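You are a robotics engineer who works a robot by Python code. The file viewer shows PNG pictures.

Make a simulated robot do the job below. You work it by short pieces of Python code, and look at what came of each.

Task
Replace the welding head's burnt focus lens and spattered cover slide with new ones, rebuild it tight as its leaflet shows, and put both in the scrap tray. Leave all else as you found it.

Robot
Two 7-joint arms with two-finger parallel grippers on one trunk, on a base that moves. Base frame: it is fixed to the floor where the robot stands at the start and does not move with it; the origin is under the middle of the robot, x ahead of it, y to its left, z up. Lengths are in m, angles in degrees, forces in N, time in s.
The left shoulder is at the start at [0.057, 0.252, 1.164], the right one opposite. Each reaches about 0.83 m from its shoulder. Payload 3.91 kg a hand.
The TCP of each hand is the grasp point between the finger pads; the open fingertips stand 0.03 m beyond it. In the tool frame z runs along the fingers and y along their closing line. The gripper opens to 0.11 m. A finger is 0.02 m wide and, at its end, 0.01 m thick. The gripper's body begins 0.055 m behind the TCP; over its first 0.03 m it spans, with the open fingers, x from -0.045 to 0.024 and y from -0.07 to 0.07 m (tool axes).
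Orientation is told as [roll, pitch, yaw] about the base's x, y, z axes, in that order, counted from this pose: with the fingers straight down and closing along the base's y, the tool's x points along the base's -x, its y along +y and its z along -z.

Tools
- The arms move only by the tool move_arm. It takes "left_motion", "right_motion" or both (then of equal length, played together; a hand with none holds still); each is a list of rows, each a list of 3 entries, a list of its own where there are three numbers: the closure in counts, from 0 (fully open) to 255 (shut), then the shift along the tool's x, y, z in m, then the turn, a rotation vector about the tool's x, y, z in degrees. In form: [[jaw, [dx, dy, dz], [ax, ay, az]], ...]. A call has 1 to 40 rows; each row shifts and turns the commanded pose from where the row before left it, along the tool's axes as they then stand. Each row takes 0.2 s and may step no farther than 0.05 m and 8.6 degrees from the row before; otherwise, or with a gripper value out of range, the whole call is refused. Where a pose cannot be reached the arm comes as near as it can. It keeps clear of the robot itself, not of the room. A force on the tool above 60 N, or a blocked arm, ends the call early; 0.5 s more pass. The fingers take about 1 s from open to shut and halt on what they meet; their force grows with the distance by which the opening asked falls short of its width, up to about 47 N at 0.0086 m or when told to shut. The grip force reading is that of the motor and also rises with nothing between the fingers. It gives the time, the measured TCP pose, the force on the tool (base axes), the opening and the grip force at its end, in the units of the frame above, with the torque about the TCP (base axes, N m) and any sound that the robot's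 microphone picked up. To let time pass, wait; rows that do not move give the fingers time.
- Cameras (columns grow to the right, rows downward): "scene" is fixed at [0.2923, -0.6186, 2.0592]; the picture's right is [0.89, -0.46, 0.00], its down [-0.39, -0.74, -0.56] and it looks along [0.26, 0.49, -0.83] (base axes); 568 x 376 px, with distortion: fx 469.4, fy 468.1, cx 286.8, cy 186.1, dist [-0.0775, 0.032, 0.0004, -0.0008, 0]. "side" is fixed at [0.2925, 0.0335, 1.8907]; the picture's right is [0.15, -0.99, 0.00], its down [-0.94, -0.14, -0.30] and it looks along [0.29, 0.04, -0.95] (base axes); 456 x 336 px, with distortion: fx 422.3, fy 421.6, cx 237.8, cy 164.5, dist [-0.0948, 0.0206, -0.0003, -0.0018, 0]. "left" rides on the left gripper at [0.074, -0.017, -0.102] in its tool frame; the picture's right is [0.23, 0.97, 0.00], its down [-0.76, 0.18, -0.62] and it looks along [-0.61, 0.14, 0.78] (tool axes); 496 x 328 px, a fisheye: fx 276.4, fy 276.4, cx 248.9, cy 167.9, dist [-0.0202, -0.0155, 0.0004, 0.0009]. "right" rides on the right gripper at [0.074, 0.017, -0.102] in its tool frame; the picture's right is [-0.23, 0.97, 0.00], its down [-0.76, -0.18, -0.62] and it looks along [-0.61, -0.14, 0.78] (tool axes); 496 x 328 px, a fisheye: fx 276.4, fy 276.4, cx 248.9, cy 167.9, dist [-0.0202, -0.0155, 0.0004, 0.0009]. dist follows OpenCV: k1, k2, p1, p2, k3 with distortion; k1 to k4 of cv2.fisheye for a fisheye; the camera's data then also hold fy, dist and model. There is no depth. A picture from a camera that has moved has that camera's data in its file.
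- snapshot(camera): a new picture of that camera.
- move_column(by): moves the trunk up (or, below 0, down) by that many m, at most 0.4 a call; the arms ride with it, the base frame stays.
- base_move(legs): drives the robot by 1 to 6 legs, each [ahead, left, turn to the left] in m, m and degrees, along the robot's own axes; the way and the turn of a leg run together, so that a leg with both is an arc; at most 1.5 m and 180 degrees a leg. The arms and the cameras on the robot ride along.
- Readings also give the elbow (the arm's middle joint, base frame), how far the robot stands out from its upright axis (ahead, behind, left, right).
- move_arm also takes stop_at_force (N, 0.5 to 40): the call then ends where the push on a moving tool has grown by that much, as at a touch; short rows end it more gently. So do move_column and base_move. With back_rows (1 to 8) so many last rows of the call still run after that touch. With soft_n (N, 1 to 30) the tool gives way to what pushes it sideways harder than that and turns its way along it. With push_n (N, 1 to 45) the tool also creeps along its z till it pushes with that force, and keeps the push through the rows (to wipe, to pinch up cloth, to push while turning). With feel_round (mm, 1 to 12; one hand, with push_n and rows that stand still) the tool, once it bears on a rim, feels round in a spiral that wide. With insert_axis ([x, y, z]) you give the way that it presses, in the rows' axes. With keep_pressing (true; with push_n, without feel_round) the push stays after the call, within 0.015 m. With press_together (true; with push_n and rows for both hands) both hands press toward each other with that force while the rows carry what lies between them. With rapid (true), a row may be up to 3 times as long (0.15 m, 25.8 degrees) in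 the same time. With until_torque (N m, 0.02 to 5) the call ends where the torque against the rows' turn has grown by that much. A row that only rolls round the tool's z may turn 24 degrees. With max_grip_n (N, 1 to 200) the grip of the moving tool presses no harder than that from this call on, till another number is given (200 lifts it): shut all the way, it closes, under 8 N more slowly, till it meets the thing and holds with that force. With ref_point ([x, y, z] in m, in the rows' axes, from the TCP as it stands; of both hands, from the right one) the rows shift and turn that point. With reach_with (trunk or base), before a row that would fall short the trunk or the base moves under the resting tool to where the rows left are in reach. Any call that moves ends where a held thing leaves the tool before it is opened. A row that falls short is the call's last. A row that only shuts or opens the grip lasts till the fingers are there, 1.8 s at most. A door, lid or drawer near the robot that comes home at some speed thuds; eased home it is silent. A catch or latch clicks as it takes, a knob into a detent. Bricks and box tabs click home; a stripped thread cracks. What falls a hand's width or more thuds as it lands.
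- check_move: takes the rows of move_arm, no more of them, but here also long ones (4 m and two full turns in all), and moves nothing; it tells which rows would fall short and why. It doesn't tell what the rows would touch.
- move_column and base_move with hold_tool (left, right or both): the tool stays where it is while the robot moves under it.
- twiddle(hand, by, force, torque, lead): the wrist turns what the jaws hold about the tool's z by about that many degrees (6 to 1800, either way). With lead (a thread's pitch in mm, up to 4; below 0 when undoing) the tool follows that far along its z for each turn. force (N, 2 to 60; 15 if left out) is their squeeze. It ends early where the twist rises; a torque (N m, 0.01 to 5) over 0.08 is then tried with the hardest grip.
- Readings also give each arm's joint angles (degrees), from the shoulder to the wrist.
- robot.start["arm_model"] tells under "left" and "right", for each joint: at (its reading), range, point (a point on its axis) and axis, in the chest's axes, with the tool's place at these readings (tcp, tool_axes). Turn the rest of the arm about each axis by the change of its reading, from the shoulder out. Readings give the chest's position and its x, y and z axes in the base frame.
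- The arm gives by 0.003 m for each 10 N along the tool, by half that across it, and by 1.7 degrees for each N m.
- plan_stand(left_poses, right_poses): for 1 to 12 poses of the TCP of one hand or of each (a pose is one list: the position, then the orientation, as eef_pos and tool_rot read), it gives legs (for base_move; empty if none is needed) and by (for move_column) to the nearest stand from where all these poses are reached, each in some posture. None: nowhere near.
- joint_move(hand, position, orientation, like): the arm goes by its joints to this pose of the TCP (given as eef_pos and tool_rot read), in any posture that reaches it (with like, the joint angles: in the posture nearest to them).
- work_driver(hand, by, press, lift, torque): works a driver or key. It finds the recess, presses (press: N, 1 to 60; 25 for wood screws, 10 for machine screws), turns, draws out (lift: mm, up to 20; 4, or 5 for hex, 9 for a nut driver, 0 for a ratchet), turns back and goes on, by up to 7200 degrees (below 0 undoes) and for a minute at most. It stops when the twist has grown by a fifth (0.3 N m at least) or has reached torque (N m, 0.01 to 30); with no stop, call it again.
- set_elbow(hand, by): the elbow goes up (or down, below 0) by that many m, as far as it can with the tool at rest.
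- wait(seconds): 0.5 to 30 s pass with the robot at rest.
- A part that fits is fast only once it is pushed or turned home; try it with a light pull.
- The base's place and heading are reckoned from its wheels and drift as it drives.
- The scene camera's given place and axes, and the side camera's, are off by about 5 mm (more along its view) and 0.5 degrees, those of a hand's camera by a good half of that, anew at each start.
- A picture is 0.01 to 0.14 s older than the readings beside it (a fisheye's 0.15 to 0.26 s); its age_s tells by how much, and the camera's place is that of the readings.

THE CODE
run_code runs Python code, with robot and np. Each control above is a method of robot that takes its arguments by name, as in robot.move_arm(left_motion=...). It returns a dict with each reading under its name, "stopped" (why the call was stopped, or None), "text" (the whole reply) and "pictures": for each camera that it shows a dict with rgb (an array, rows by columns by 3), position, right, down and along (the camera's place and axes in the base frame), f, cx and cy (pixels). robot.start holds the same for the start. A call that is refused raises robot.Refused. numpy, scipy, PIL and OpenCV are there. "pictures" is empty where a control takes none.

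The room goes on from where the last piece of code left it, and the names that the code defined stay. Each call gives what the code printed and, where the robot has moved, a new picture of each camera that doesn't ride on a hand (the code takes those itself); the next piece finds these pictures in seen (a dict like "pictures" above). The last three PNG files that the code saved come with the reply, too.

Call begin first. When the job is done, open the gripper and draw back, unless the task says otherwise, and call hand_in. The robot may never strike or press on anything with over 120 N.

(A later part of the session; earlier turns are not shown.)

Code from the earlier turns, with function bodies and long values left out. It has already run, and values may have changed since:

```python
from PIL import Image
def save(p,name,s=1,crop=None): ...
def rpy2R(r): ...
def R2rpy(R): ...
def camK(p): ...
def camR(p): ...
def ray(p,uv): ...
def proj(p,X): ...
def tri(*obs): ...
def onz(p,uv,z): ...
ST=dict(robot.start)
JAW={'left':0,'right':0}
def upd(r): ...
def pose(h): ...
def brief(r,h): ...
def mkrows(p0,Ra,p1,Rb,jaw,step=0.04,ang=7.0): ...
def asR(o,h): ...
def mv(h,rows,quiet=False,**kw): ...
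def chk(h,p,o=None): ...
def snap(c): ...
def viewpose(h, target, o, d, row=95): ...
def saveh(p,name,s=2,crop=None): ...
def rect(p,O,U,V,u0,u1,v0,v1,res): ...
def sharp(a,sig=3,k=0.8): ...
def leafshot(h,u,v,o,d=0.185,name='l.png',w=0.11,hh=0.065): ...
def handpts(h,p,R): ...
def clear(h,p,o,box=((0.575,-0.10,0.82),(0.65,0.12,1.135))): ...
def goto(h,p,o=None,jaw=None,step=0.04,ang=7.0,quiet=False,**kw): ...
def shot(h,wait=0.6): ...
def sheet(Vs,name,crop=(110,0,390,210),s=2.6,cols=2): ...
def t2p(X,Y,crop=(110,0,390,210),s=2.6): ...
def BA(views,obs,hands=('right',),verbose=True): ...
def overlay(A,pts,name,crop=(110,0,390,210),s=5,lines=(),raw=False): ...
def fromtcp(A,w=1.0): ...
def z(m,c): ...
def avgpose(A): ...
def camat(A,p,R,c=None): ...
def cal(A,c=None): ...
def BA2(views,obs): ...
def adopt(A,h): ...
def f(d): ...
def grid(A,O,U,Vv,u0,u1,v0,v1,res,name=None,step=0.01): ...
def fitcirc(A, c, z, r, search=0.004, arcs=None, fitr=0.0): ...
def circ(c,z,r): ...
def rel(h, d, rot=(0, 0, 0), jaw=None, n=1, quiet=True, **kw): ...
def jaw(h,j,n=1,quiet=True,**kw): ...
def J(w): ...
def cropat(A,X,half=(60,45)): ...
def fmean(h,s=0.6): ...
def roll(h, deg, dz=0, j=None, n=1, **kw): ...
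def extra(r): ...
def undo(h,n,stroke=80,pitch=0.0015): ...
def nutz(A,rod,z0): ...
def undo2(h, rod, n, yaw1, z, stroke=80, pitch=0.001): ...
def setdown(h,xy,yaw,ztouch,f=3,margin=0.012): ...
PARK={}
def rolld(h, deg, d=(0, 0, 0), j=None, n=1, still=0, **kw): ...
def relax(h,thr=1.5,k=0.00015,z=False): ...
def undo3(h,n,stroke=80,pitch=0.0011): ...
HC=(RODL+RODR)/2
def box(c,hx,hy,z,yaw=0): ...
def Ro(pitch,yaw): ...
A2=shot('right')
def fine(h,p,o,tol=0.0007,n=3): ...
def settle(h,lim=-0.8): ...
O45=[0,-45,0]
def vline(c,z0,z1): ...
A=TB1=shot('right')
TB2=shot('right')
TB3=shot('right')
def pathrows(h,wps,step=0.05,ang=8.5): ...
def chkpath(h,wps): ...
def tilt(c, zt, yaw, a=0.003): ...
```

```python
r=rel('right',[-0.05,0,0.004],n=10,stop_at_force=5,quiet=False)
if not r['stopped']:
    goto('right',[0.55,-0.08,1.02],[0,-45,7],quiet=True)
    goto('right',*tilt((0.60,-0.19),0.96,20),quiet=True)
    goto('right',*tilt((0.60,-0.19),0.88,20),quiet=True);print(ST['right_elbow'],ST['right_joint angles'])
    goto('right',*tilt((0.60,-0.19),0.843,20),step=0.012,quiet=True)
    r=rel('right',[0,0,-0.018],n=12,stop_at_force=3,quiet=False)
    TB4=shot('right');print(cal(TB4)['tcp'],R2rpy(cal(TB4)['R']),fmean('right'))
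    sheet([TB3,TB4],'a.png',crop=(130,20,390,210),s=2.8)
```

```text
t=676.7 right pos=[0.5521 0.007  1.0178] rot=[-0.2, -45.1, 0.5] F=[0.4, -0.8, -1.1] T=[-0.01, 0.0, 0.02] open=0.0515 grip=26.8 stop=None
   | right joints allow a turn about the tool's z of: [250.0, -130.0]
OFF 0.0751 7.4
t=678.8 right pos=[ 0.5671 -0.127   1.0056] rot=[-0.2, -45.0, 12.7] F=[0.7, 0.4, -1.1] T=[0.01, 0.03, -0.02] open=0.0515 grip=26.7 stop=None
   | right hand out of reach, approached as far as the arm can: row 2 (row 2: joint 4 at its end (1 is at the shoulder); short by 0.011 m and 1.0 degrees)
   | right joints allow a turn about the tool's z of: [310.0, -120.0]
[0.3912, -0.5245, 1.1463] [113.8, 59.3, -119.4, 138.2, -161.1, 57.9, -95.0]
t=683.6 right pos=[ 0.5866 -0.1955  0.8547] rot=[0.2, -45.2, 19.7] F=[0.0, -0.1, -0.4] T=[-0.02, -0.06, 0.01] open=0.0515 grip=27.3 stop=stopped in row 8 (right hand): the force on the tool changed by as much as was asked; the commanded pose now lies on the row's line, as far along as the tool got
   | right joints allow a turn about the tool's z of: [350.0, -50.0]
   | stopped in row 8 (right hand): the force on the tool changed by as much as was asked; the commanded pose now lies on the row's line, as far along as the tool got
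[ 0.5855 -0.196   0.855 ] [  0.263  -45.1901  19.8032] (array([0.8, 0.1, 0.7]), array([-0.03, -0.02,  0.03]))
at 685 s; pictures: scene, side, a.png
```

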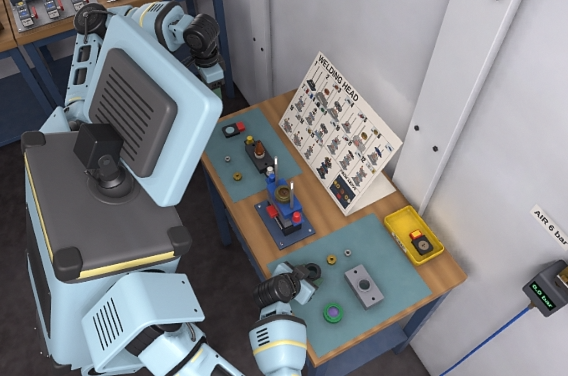

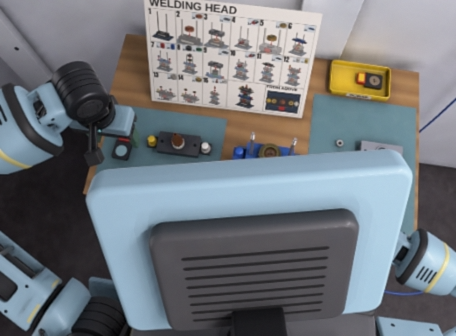

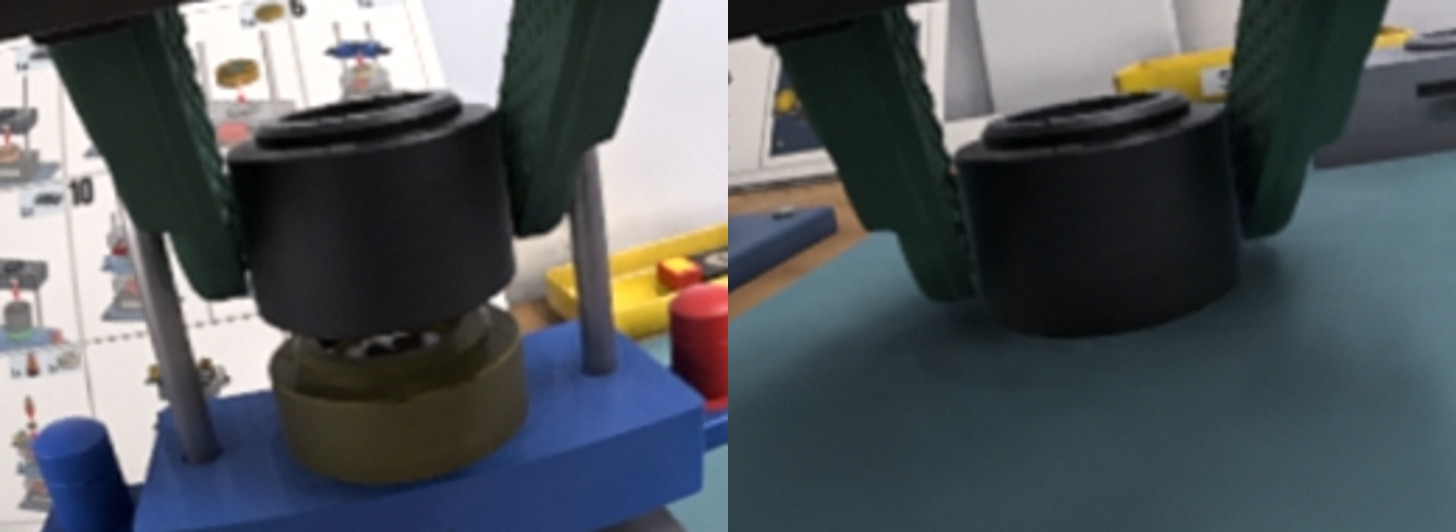

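```python
PARK['tube']=(cal(TB4)['tcp'].copy(),20)
_goto=goto
def go(h,p,o=None,**kw):
    r=_goto(h,p,o,quiet=True,**kw)
    if r['stopped'] or 'out of reach' in r['text']: raise RuntimeError('halt: '+str(r['stopped']))
    return r
jaw('right',J(0.064));TB5=shot('right')
rel('right',[-0.01,-0.004,0.06],n=5)
TB6=shot('right');sheet([TB5,TB6],'a.png',crop=(130,0,390,210),s=2.8)
wp=[([0.585,-0.17,0.96],[0,-45,20]),([0.555,-0.09,0.995],[0,-45,10]),([0.55,-0.04,1.0],O45),([0.55,0.0062,0.99],O45)]
if chkpath('right',wp):
    for p,o in wp: go('right',p,o,jaw=J(0.0575))
    print(fine('right',[0.555,0.0062,0.985],O45),ST['right_joint angles'])
    A=shot('right');overlay(A,[],'b.png',crop=(130,20,390,210),s=5,lines=[circ(HC,z,0.026) for z in(0.953,0.970)])
```

```text
[2, 4, 6, 7] every row is in reach
(array([0.0004, 0.0001, 0.0005]), array([ 0.2463, -0.3832, -0.0363])) [106.8, 10.7, -93.5, 126.0, -140.6, 107.7, -71.3]
at 697 s; pictures: scene, side, a.png, b.png
```

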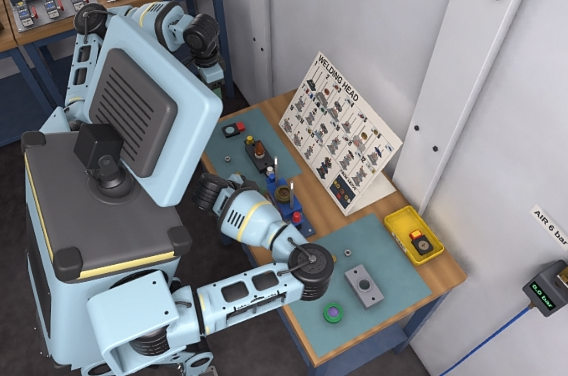

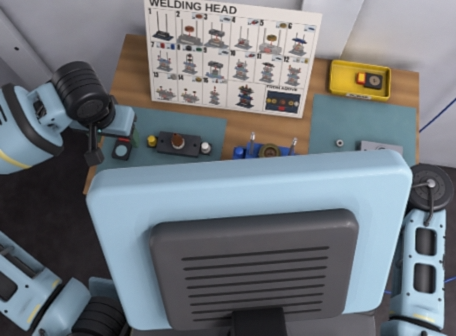

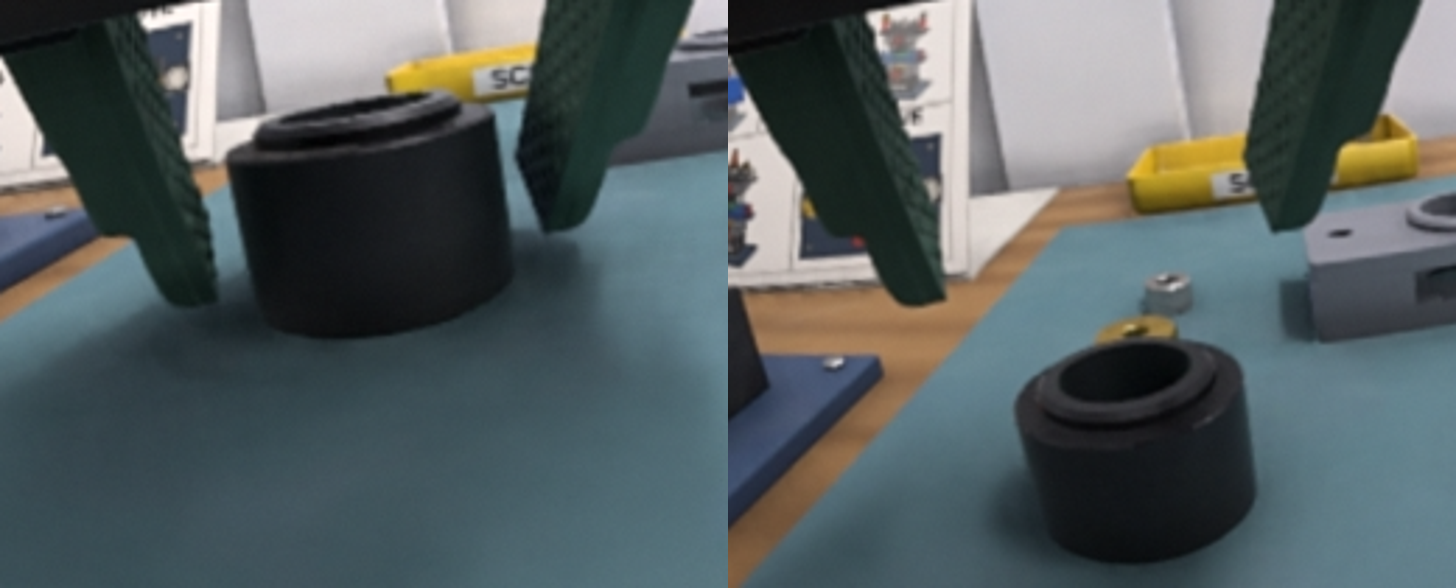

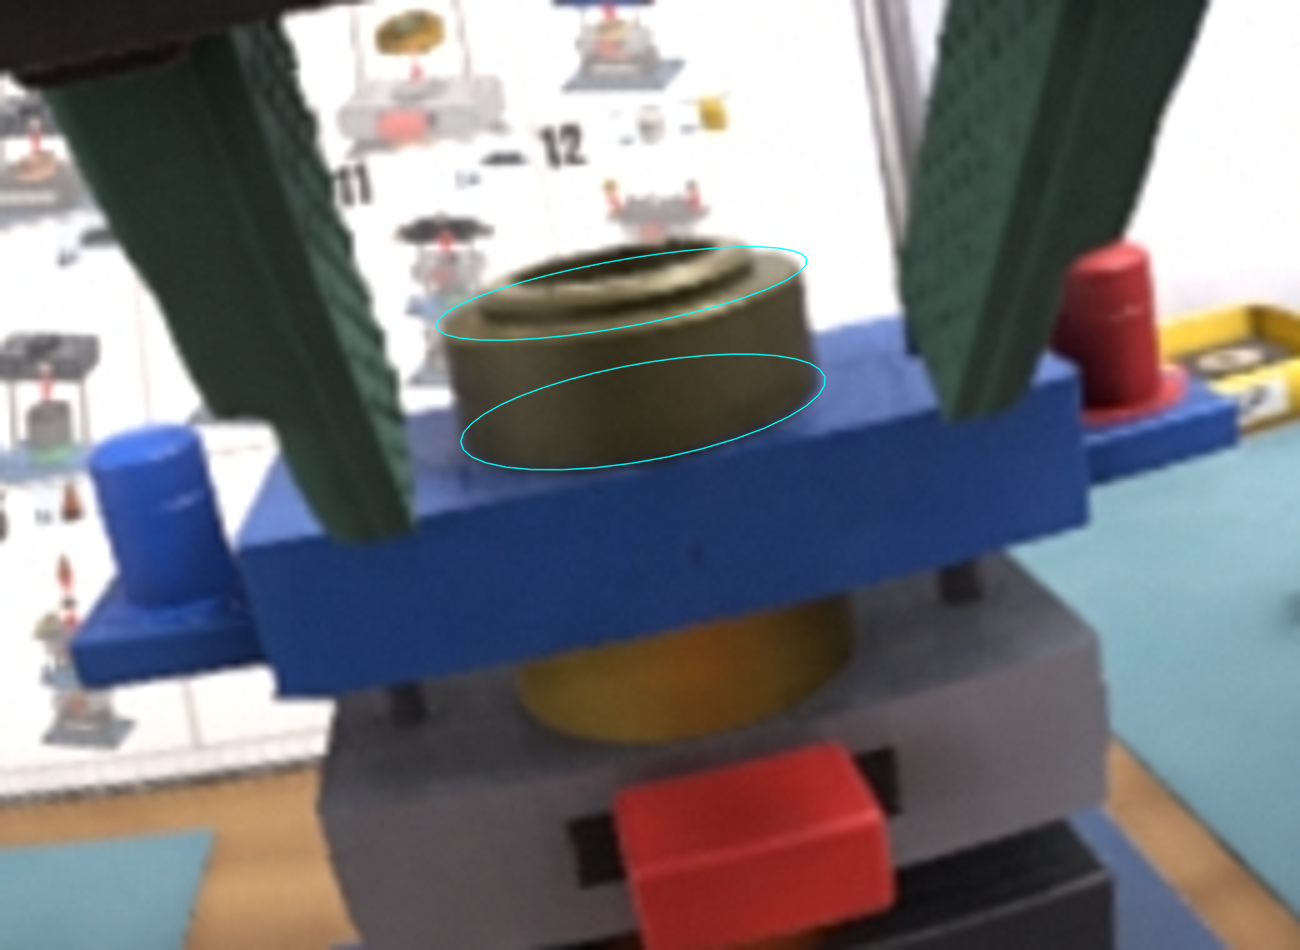

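```python
go('right',[0.585,0.0062,0.9865],O45,step=0.005,stop_at_force=3);print(fine('right',[0.585,0.0062,0.9865],O45))
r=rel('right',[0.0175,0,0],n=8,stop_at_force=3,quiet=False)
r=rel('right',[0,0,-0.004],n=4,stop_at_force=3,quiet=False)
LN0=shot('right');print(cal(LN0)['tcp'],R2rpy(cal(LN0)['R']))
jaw('right',255,max_grip_n=30,quiet=False);print(relax('right'))
LN1=shot('right');print(cal(LN1)['tcp'],R2rpy(cal(LN1)['R']))
r=rel('right',[0,0,0.013],n=7,stop_at_force=8,quiet=False)
LN2=shot('right');print(cal(LN2)['tcp'],fmean('right'))
sheet([LN0,LN1,LN2],'a.png',crop=(130,20,390,210),s=2.8)
```

```text
(array([ 0.0009, -0.0003, -0.0011]), array([-0.1999, -0.0709, -0.5598]))
t=703.2 right pos=[0.6039 0.0067 0.9875] rot=[-0.5, -44.6, -0.1] F=[0.2, 0.5, -0.7] T=[-0.02, -0.01, -0.02] open=0.0573 grip=0.1 stop=None
   | right joints allow a turn about the tool's z of: [270.0, -130.0]
t=704.4 right pos=[0.6046 0.0061 0.9821] rot=[-0.3, -44.8, -0.2] F=[-1.1, 1.1, 0.1] T=[-0.01, -0.04, 0.03] open=0.0573 grip=0.1 stop=None
   | right joints allow a turn about the tool's z of: [270.0, -130.0]
[0.6032 0.0057 0.9825] [ -0.3436 -44.6985  -0.0871]
t=705.8 right pos=[0.6045 0.006  0.9821] rot=[-0.3, -44.8, -0.1] F=[0.4, -0.4, 0.0] T=[0.0, -0.03, -0.05] open=0.051 grip=27.7 stop=None
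   | right joints allow a turn about the tool's z of: [270.0, -130.0]
(array([0. , 0.3, 0. ]), array([0.01, 0.02, 0.  ]), array([0., 0., 0.]))
[0.6032 0.0056 0.9825] [ -0.3437 -44.7015  -0.0857]
t=708.7 right pos=[0.6044 0.0075 0.9952] rot=[-0.3, -44.8, -0.1] F=[0.4, -0.6, -1.2] T=[-0.01, -0.01, -0.02] open=0.0508 grip=27.6 stop=None
   | right joints allow a turn about the tool's z of: [270.0, -130.0]
[0.6038 0.0068 0.9947] (array([-0.7, -0.6, -1.2]), array([-0.02,  0.01,  0.03]))
at 710 s; pictures: scene, side, a.png
```

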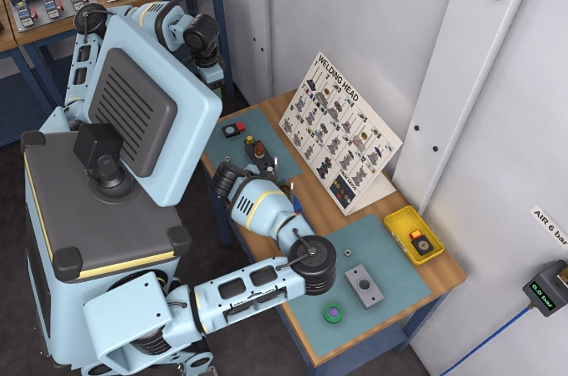

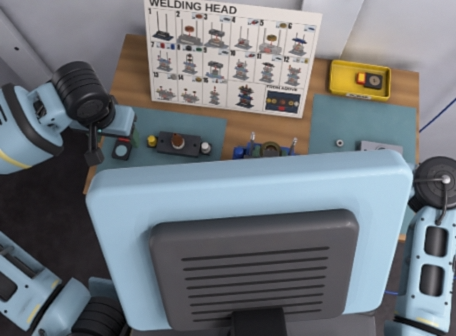

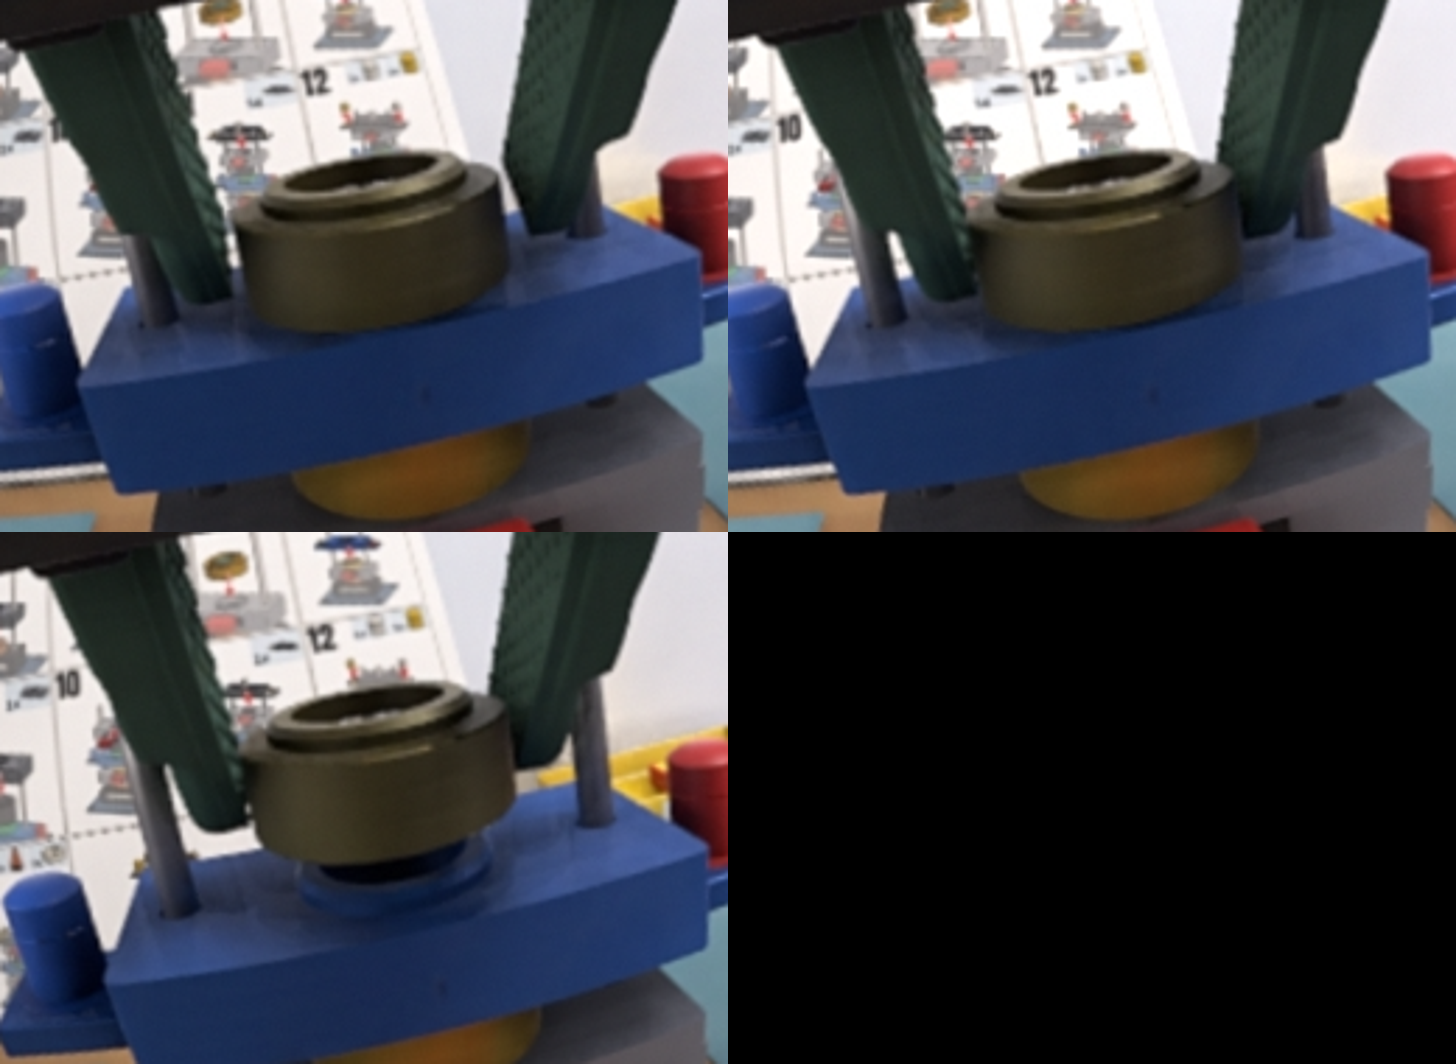

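```python
r=rel('right',[-0.05,0,0.006],n=10,stop_at_force=5,quiet=False)
LN3=shot('right')
a=grid(A2,[0,0,0.845],[0,-1,0],[1,0,0],0.12,0.33,0.86,1.0,0.00028)
b=grid(A2,[0,0,0.825],[0,-1,0],[1,0,0],0.12,0.33,0.86,1.0,0.00028)
Image.fromarray(np.vstack([a,b])).save('a.png')
overlay(LN3,[],'b.png',crop=(130,0,390,210),s=4)
```

```text
t=712.4 right pos=[0.5535 0.0069 0.9997] rot=[-0.3, -44.6, -0.1] F=[0.0, 0.4, -0.8] T=[0.04, 0.02, 0.0] open=0.0508 grip=26.9 stop=None
   | right joints allow a turn about the tool's z of: [250.0, -130.0]
at 713 s; pictures: scene, side, a.png, b.png
```

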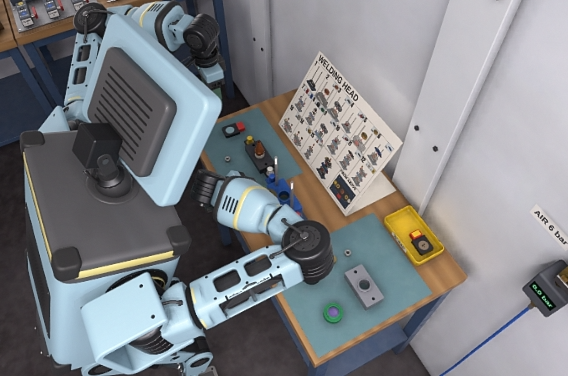

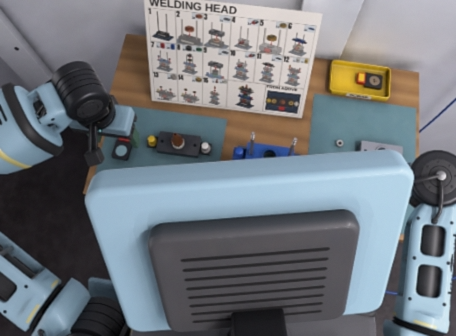

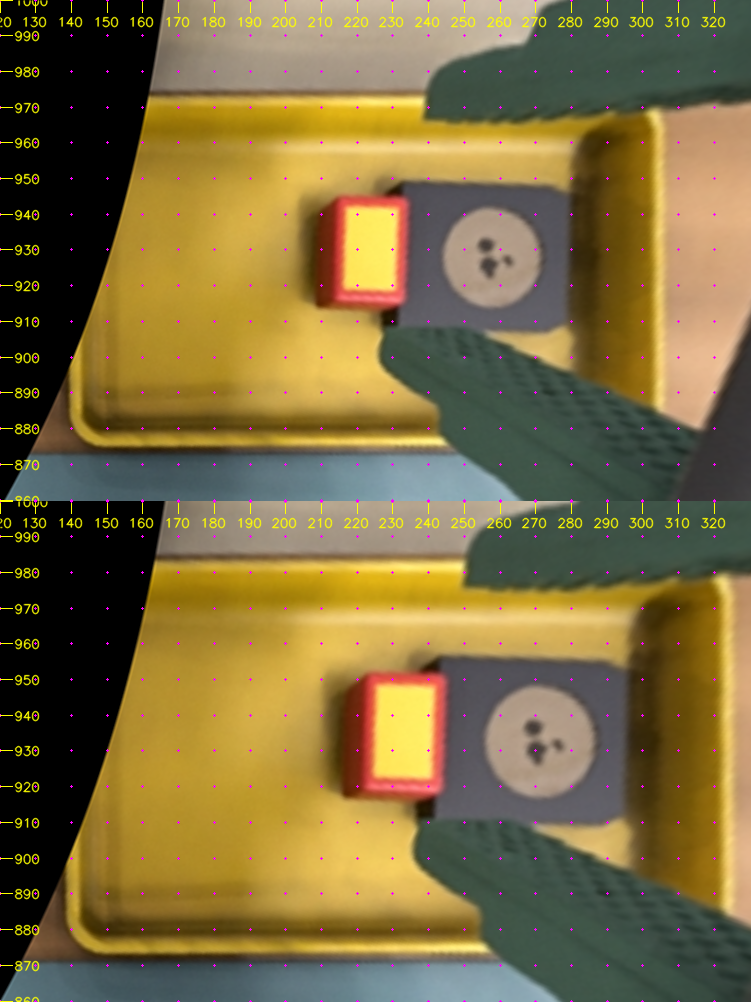

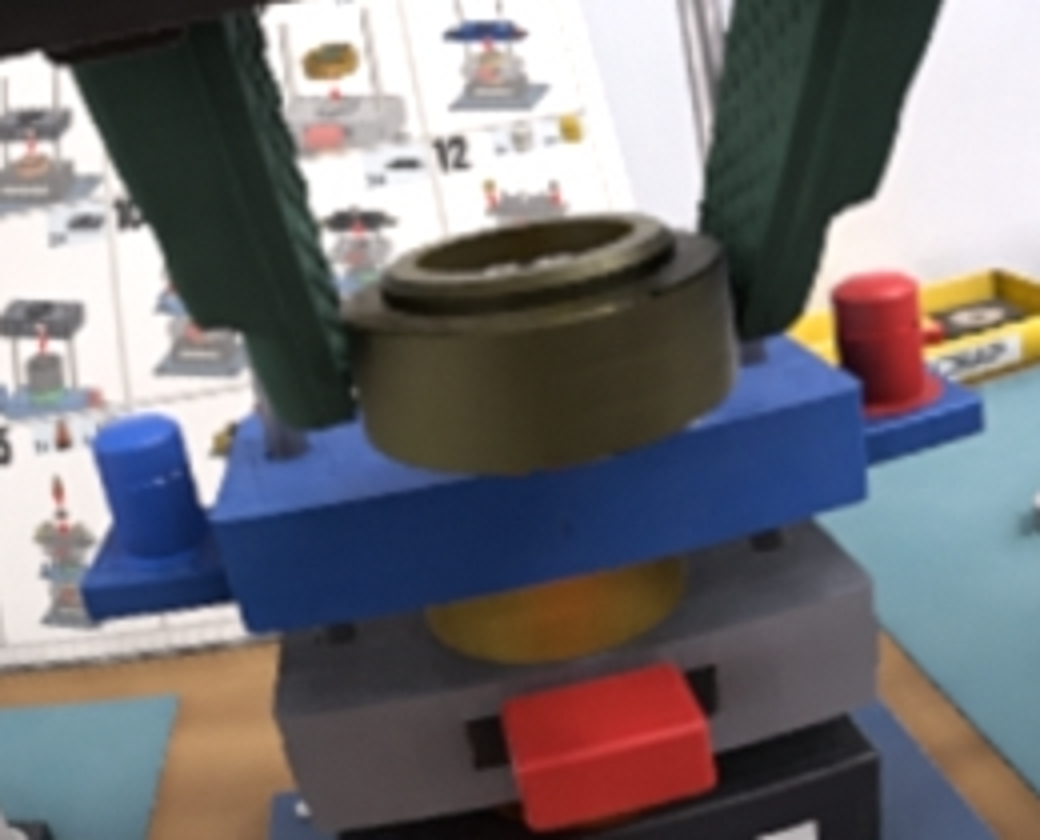

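```python
pT,_=tilt((0.912,-0.1835),0.885,0,a=0.0045)
wp=[([0.555,-0.08,1.005],[0,-45,5]),([0.60,-0.17,0.985],[0,-45,10]),([0.72,-0.20,0.97],O45),([0.86,-0.19,0.94],O45),(pT,O45)]
print(pT)
if chkpath('right',wp+[(pT-[0,0,0.055],O45)]):
    for p,o in wp: go('right',p,o,step=0.03)
    print(fine('right',pT,O45),ST['right_elbow'])
    A=shot('right');overlay(A,[],'b.png',crop=(100,0,420,210),s=4,lines=[circ((0.912,-0.1835),0.824,0.026),box([0.925,-0.2225],0.049,0.0825,0.845)])
```

```text
[ 0.8953 -0.1835  0.9062]
[2, 5, 8, 11, 12, 14] every row is in reach
(array([-0.0003,  0.0004,  0.0009]), array([-0.0826,  0.0345, -0.1947])) [0.5165, -0.3452, 1.1429]
at 724 s; pictures: scene, side, b.png
```

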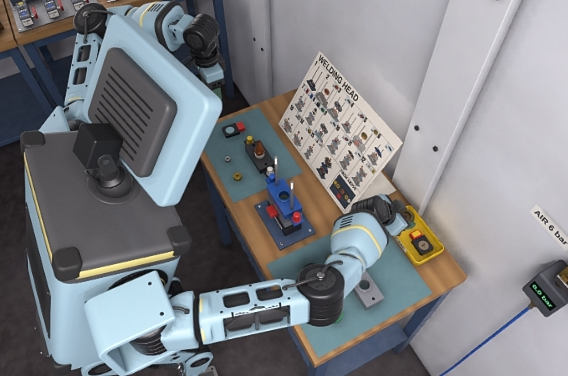

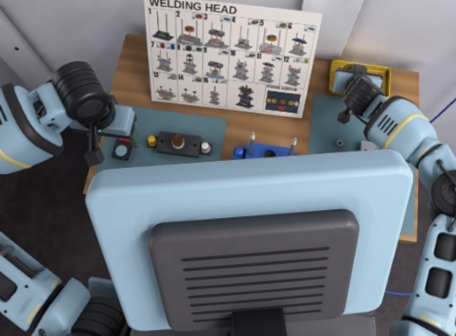

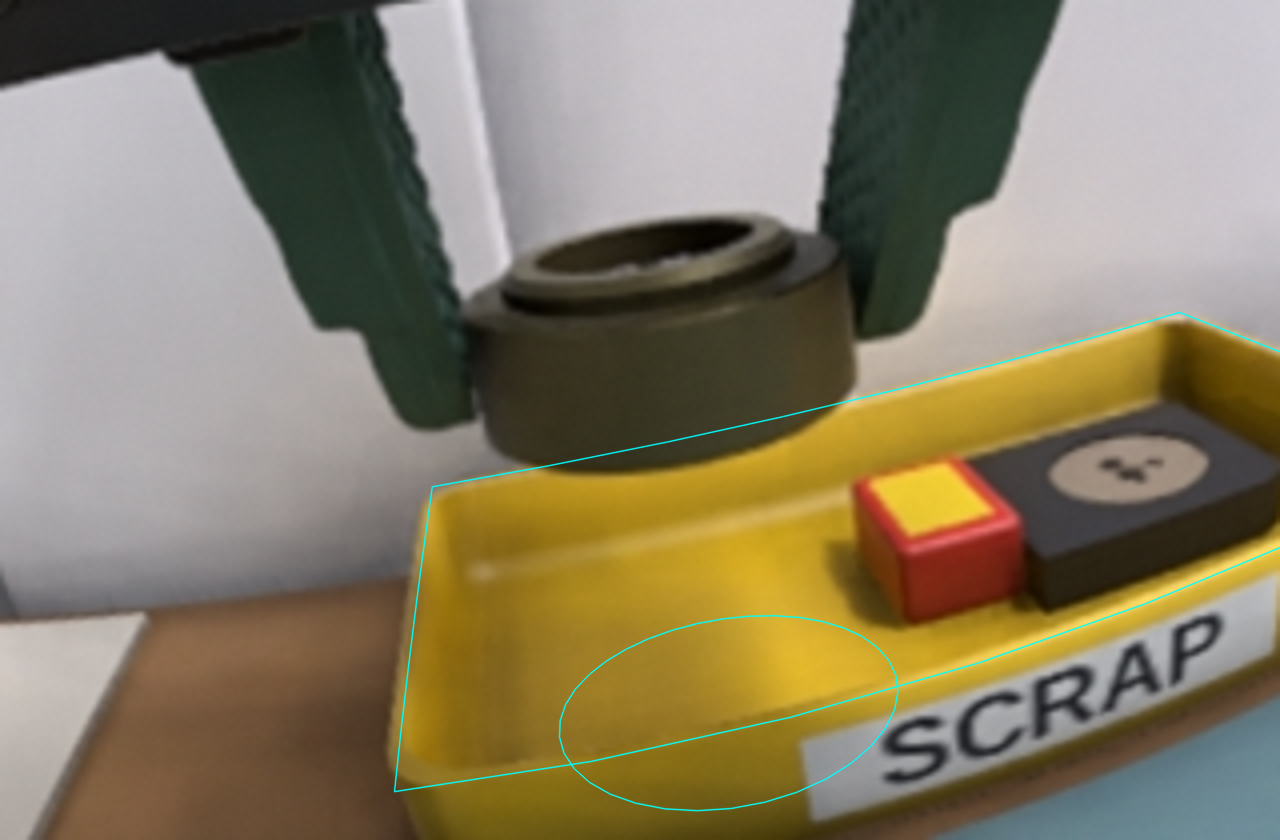

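```python
print(onz(cal(A),(192.5,54.5),0.824),onz(cal(A),t2p(905,545,(100,0,420,210),4),0.841))
rel('right',[0,0.001,-0.022],n=4)
r=rel('right',[0,0,-0.036],n=20,stop_at_force=2.5,quiet=False)
A=shot('right');print(cal(A)['tcp'])
overlay(A,[],'b.png',crop=(100,0,420,210),s=4)
```

```text
[ 0.9218 -0.2163  0.824 ] [ 0.9172 -0.2156  0.841 ]
t=729.0 right pos=[ 0.8952 -0.1837  0.8605] rot=[0.0, -45.0, 0.1] F=[0.3, -0.1, -0.2] T=[0.01, -0.02, -0.01] open=0.0508 grip=26.8 stop=stopped in row 15 (right hand): the force on the tool changed by as much as was asked; the commanded pose now lies on the row's line, as far along as the tool got
   | right joints allow a turn about the tool's z of: [320.0, -80.0]
   | stopped in row 15 (right hand): the force on the tool changed by as much as was asked; the commanded pose now lies on the row's line, as far along as the tool got
[ 0.8946 -0.1835  0.861 ]
at 730 s; pictures: scene, side, b.png
```

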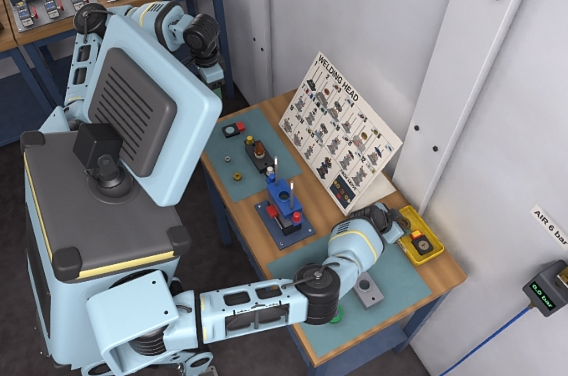

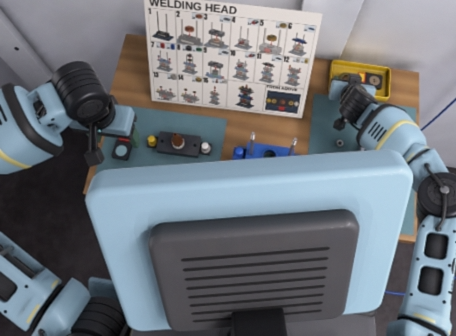

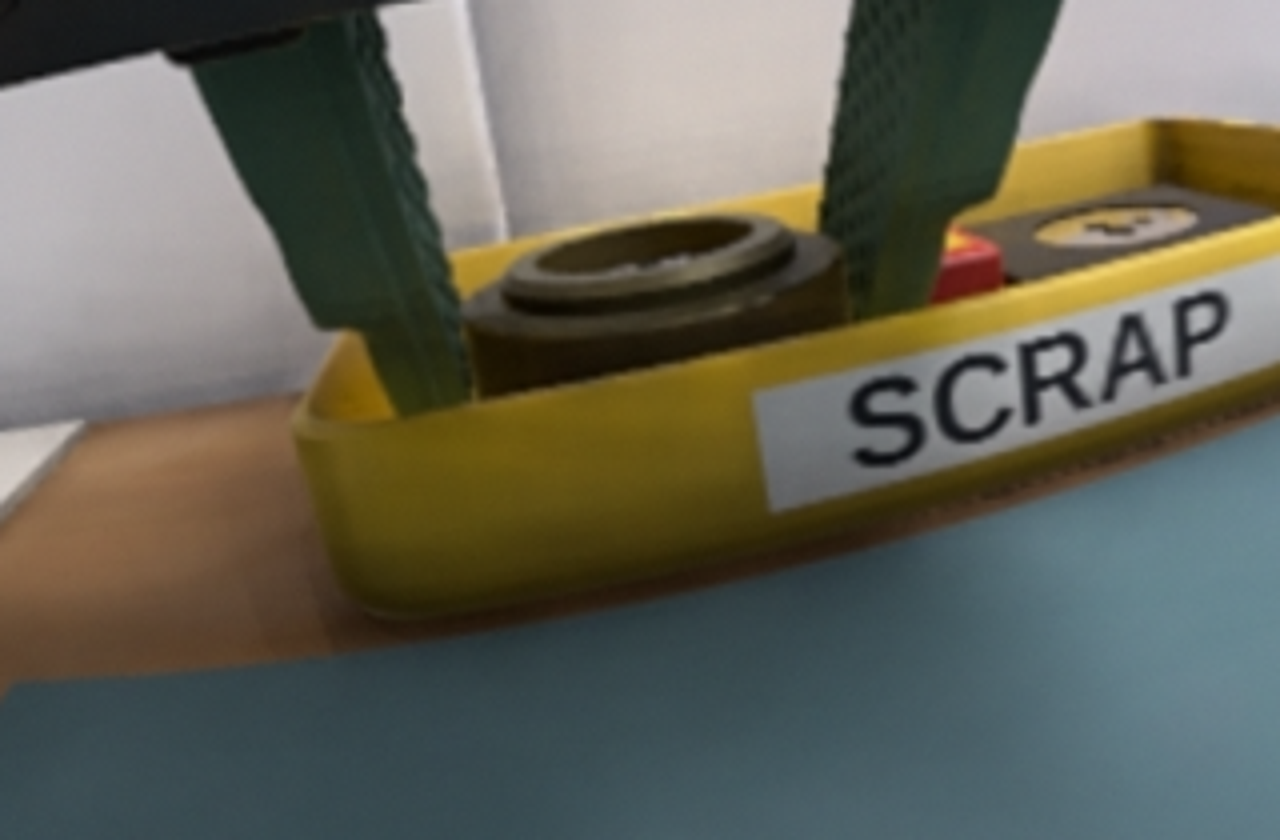

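```python
r=jaw('right',J(0.0565),n=3,quiet=False)
r=rel('right',[-0.005,0,0.05],n=8,quiet=False)
jaw('right',J(0.07))
go('right',[0.86,-0.21,0.95],[0,-35,0])
A=shot('right');overlay(A,[],'b.png',crop=(100,0,420,210),s=4)
wp=[([0.72,-0.28,0.98],[0,-15,10]),([0.60,-0.311,0.93],[0,0,20])]
if chkpath('right',wp):
    for p,o in wp: go('right',p,o,jaw=J(0.075))
    NL0=shot('right');c=fitcirc(NL0,(0.599,-0.311),0.839,0.0255,search=0.006);c2=fitcirc(NL0,c[:2],0.8425,0.0135,search=0.002,fitr=0.001);print(c,c2)
    overlay(NL0,[],'a.png',crop=cropat(NL0,[*c[:2],0.84],(80,60)),s=6,lines=[circ(c,0.839,c[2]),circ(c2,0.8425,c2[2]),circ(c,0.822,0.026)])
```

```text
t=730.6 right pos=[ 0.8953 -0.1837  0.8605] rot=[0.0, -45.0, 0.1] F=[0.6, 0.6, -0.7] T=[0.01, 0.01, 0.02] open=0.0568 grip=0.0 stop=None
   | right joints allow a turn about the tool's z of: [320.0, -80.0]
t=732.7 right pos=[ 0.891  -0.1834  0.911 ] rot=[0.0, -45.0, 0.1] F=[-0.7, -0.5, 0.5] T=[-0.01, 0.02, -0.01] open=0.0568 grip=0.1 stop=None
   | right joints allow a turn about the tool's z of: [320.0, -70.0]
[4, 7] every row is in reach
[ 0.5978 -0.3116  0.0255] [ 0.5983 -0.3115  0.0147]
at 738 s; pictures: scene, side, b.png, a.png
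```

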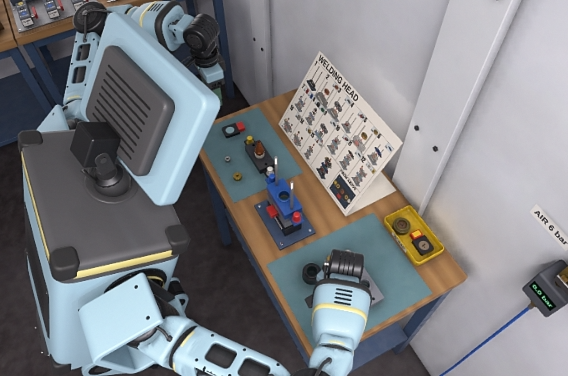

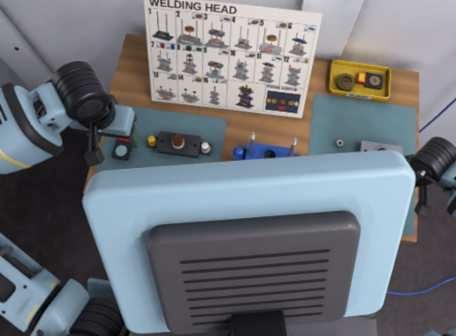

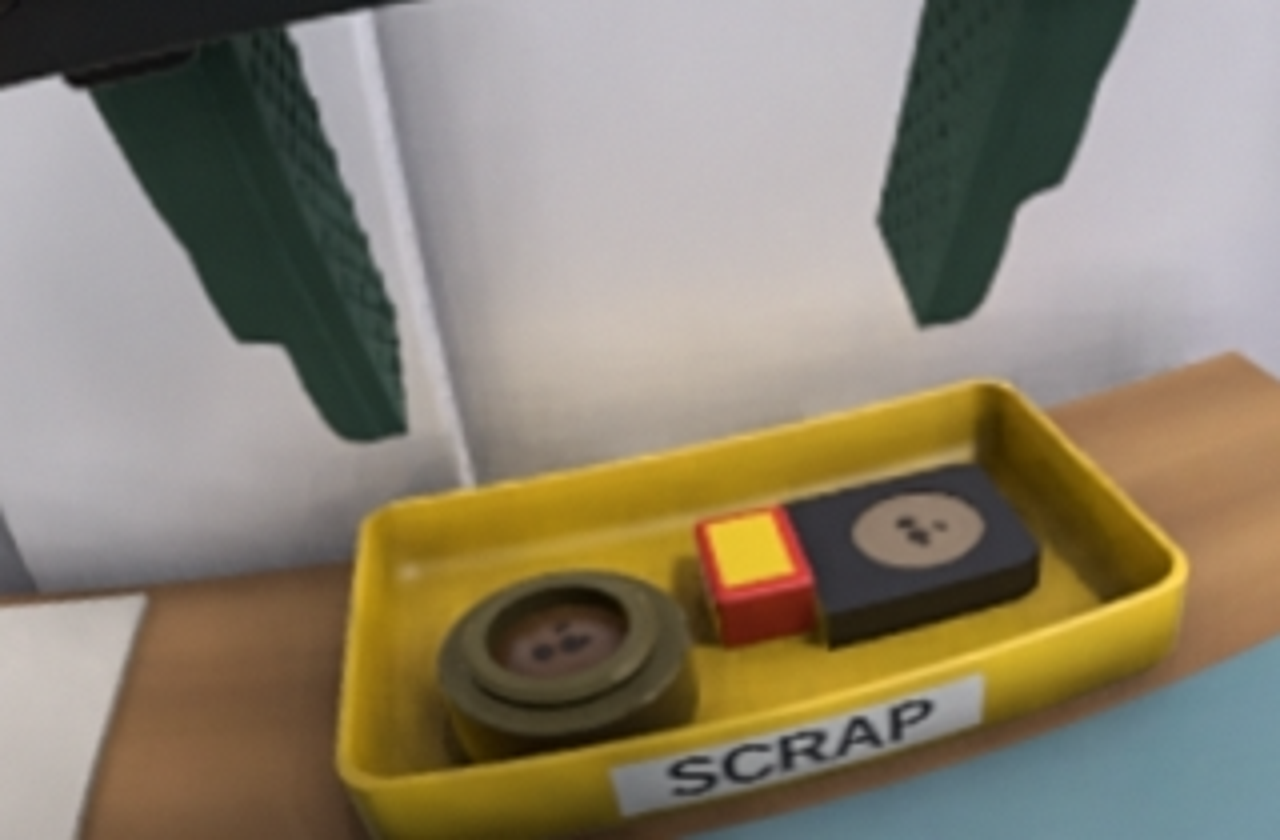

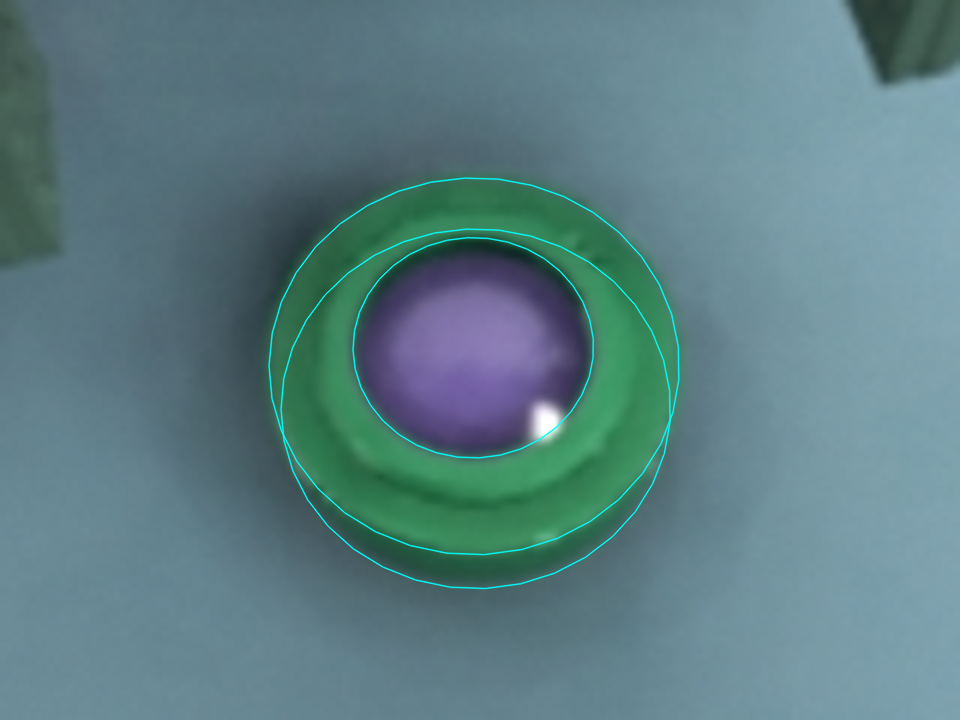

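```python
NLc=np.array([0.598,-0.3116])
wp=[tilt(NLc,0.90,20,0.0045),tilt(NLc,0.86,20,0.0045),tilt(NLc,0.8305,20,0.0045)]
if chkpath('right',wp):
    go('right',*wp[0],jaw=J(0.066));go('right',*wp[1],step=0.015);print(fine('right',*wp[1]),ST['right_joint angles'],ST['right_elbow'])
    A=shot('right');overlay(A,[],'a.png',crop=(130,0,390,210),s=4,lines=[circ(NLc,z,0.0258) for z in(0.822,0.839)])
```

```text
[6, 7, 8] every row is in reach
(array([ 0.0002, -0.0005, -0.0003]), array([ 0.0442, -0.046 ,  0.1019])) [106.1, 81.4, -113.7, 131.6, -155.9, 36.7, -116.8] [0.2743, -0.5791, 1.1447]
at 743 s; pictures: scene, side, a.png
```

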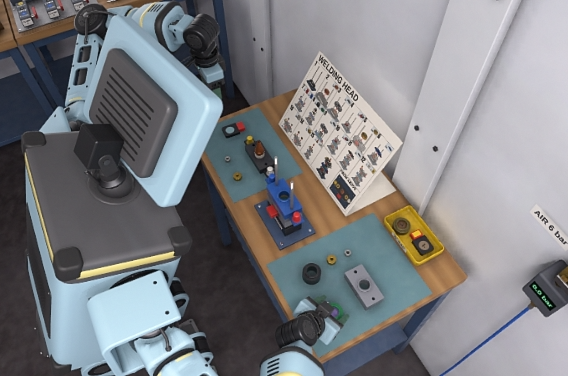

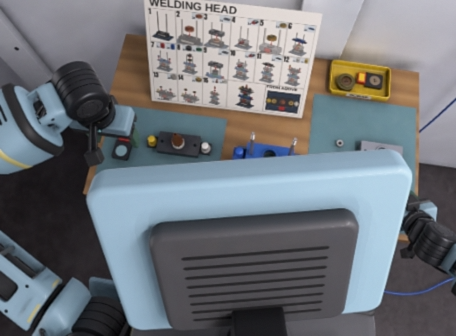

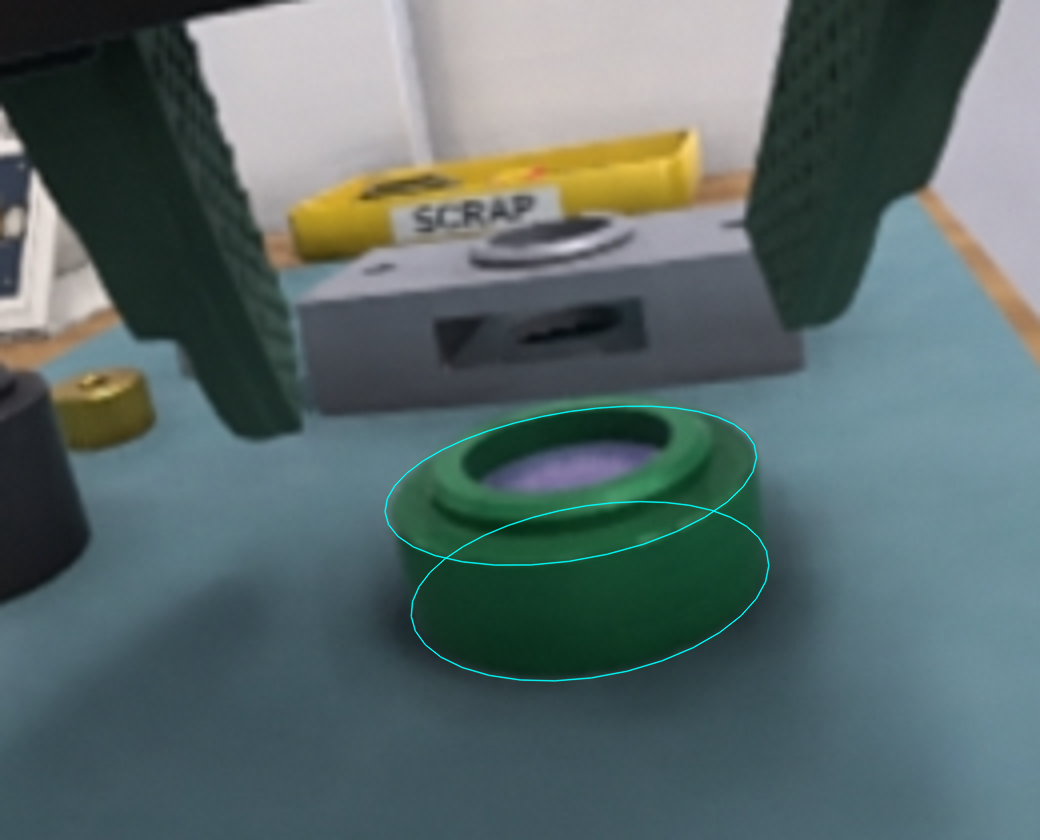

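```python
rel('right',[0,0,-0.02],n=5)
print(fine('right',*tilt(NLc,0.840,20,0.0045)))
r=rel('right',[0,0,-0.0095],n=6,stop_at_force=3,quiet=False)
jaw('right',255,max_grip_n=30,quiet=False);print(fmean('right'))
NL1=shot('right');print(cal(NL1)['tcp'],R2rpy(cal(NL1)['R']))
rel('right',[0,0,0.05],n=6)
NL2=shot('right');print(ST['right_opening'],fmean('right'))
def intool(A0,pts):
    B=cal(A0);return (np.array(pts)-B['tcp'])@B['R']
def fromtool(A1,q):
    B=cal(A1);return q@B['R'].T+B['tcp']
LQ=[intool(LN1,circ(HC,z,r_)) for z,r_ in((0.953,0.0258),(0.970,0.0258),(0.9738,0.0145))]
cr=(180,70,330,170)
a=overlay(LN3,[],None,crop=cr,s=8,lines=[fromtool(LN3,q) for q in LQ]);b=overlay(NL2,[],None,crop=cr,s=8,lines=[fromtool(NL2,q) for q in LQ])
Image.fromarray(np.vstack([a,b])).save('a.png')
```

```text
(array([-0.0003,  0.0005, -0.0001]), array([-0.0673,  0.0225, -0.4285]))
t=749.1 right pos=[ 0.5832 -0.317   0.8511] rot=[0.1, -45.1, 19.9] F=[-0.3, 0.5, 1.0] T=[0.01, 0.02, -0.03] open=0.0659 grip=0.1 stop=None
   | right joints allow a turn about the tool's z of: [300.0, -60.0]
t=750.0 right pos=[ 0.5833 -0.3171  0.851 ] rot=[0.0, -45.1, 20.0] F=[0.9, 0.5, -0.1] T=[-0.03, -0.02, 0.04] open=0.0498 grip=26.9 stop=None
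   | right joints allow a turn about the tool's z of: [300.0, -60.0]
(array([1.6, 1. , 0.1]), array([-0.02,  0.05,  0.02]))
[ 0.5825 -0.3173  0.8512] [ -0.0905 -45.0355  20.0001]
0.05 (array([-0.9, -1.3, -1.5]), array([0., 0., 0.]))
at 754 s; pictures: scene, side, a.png
```

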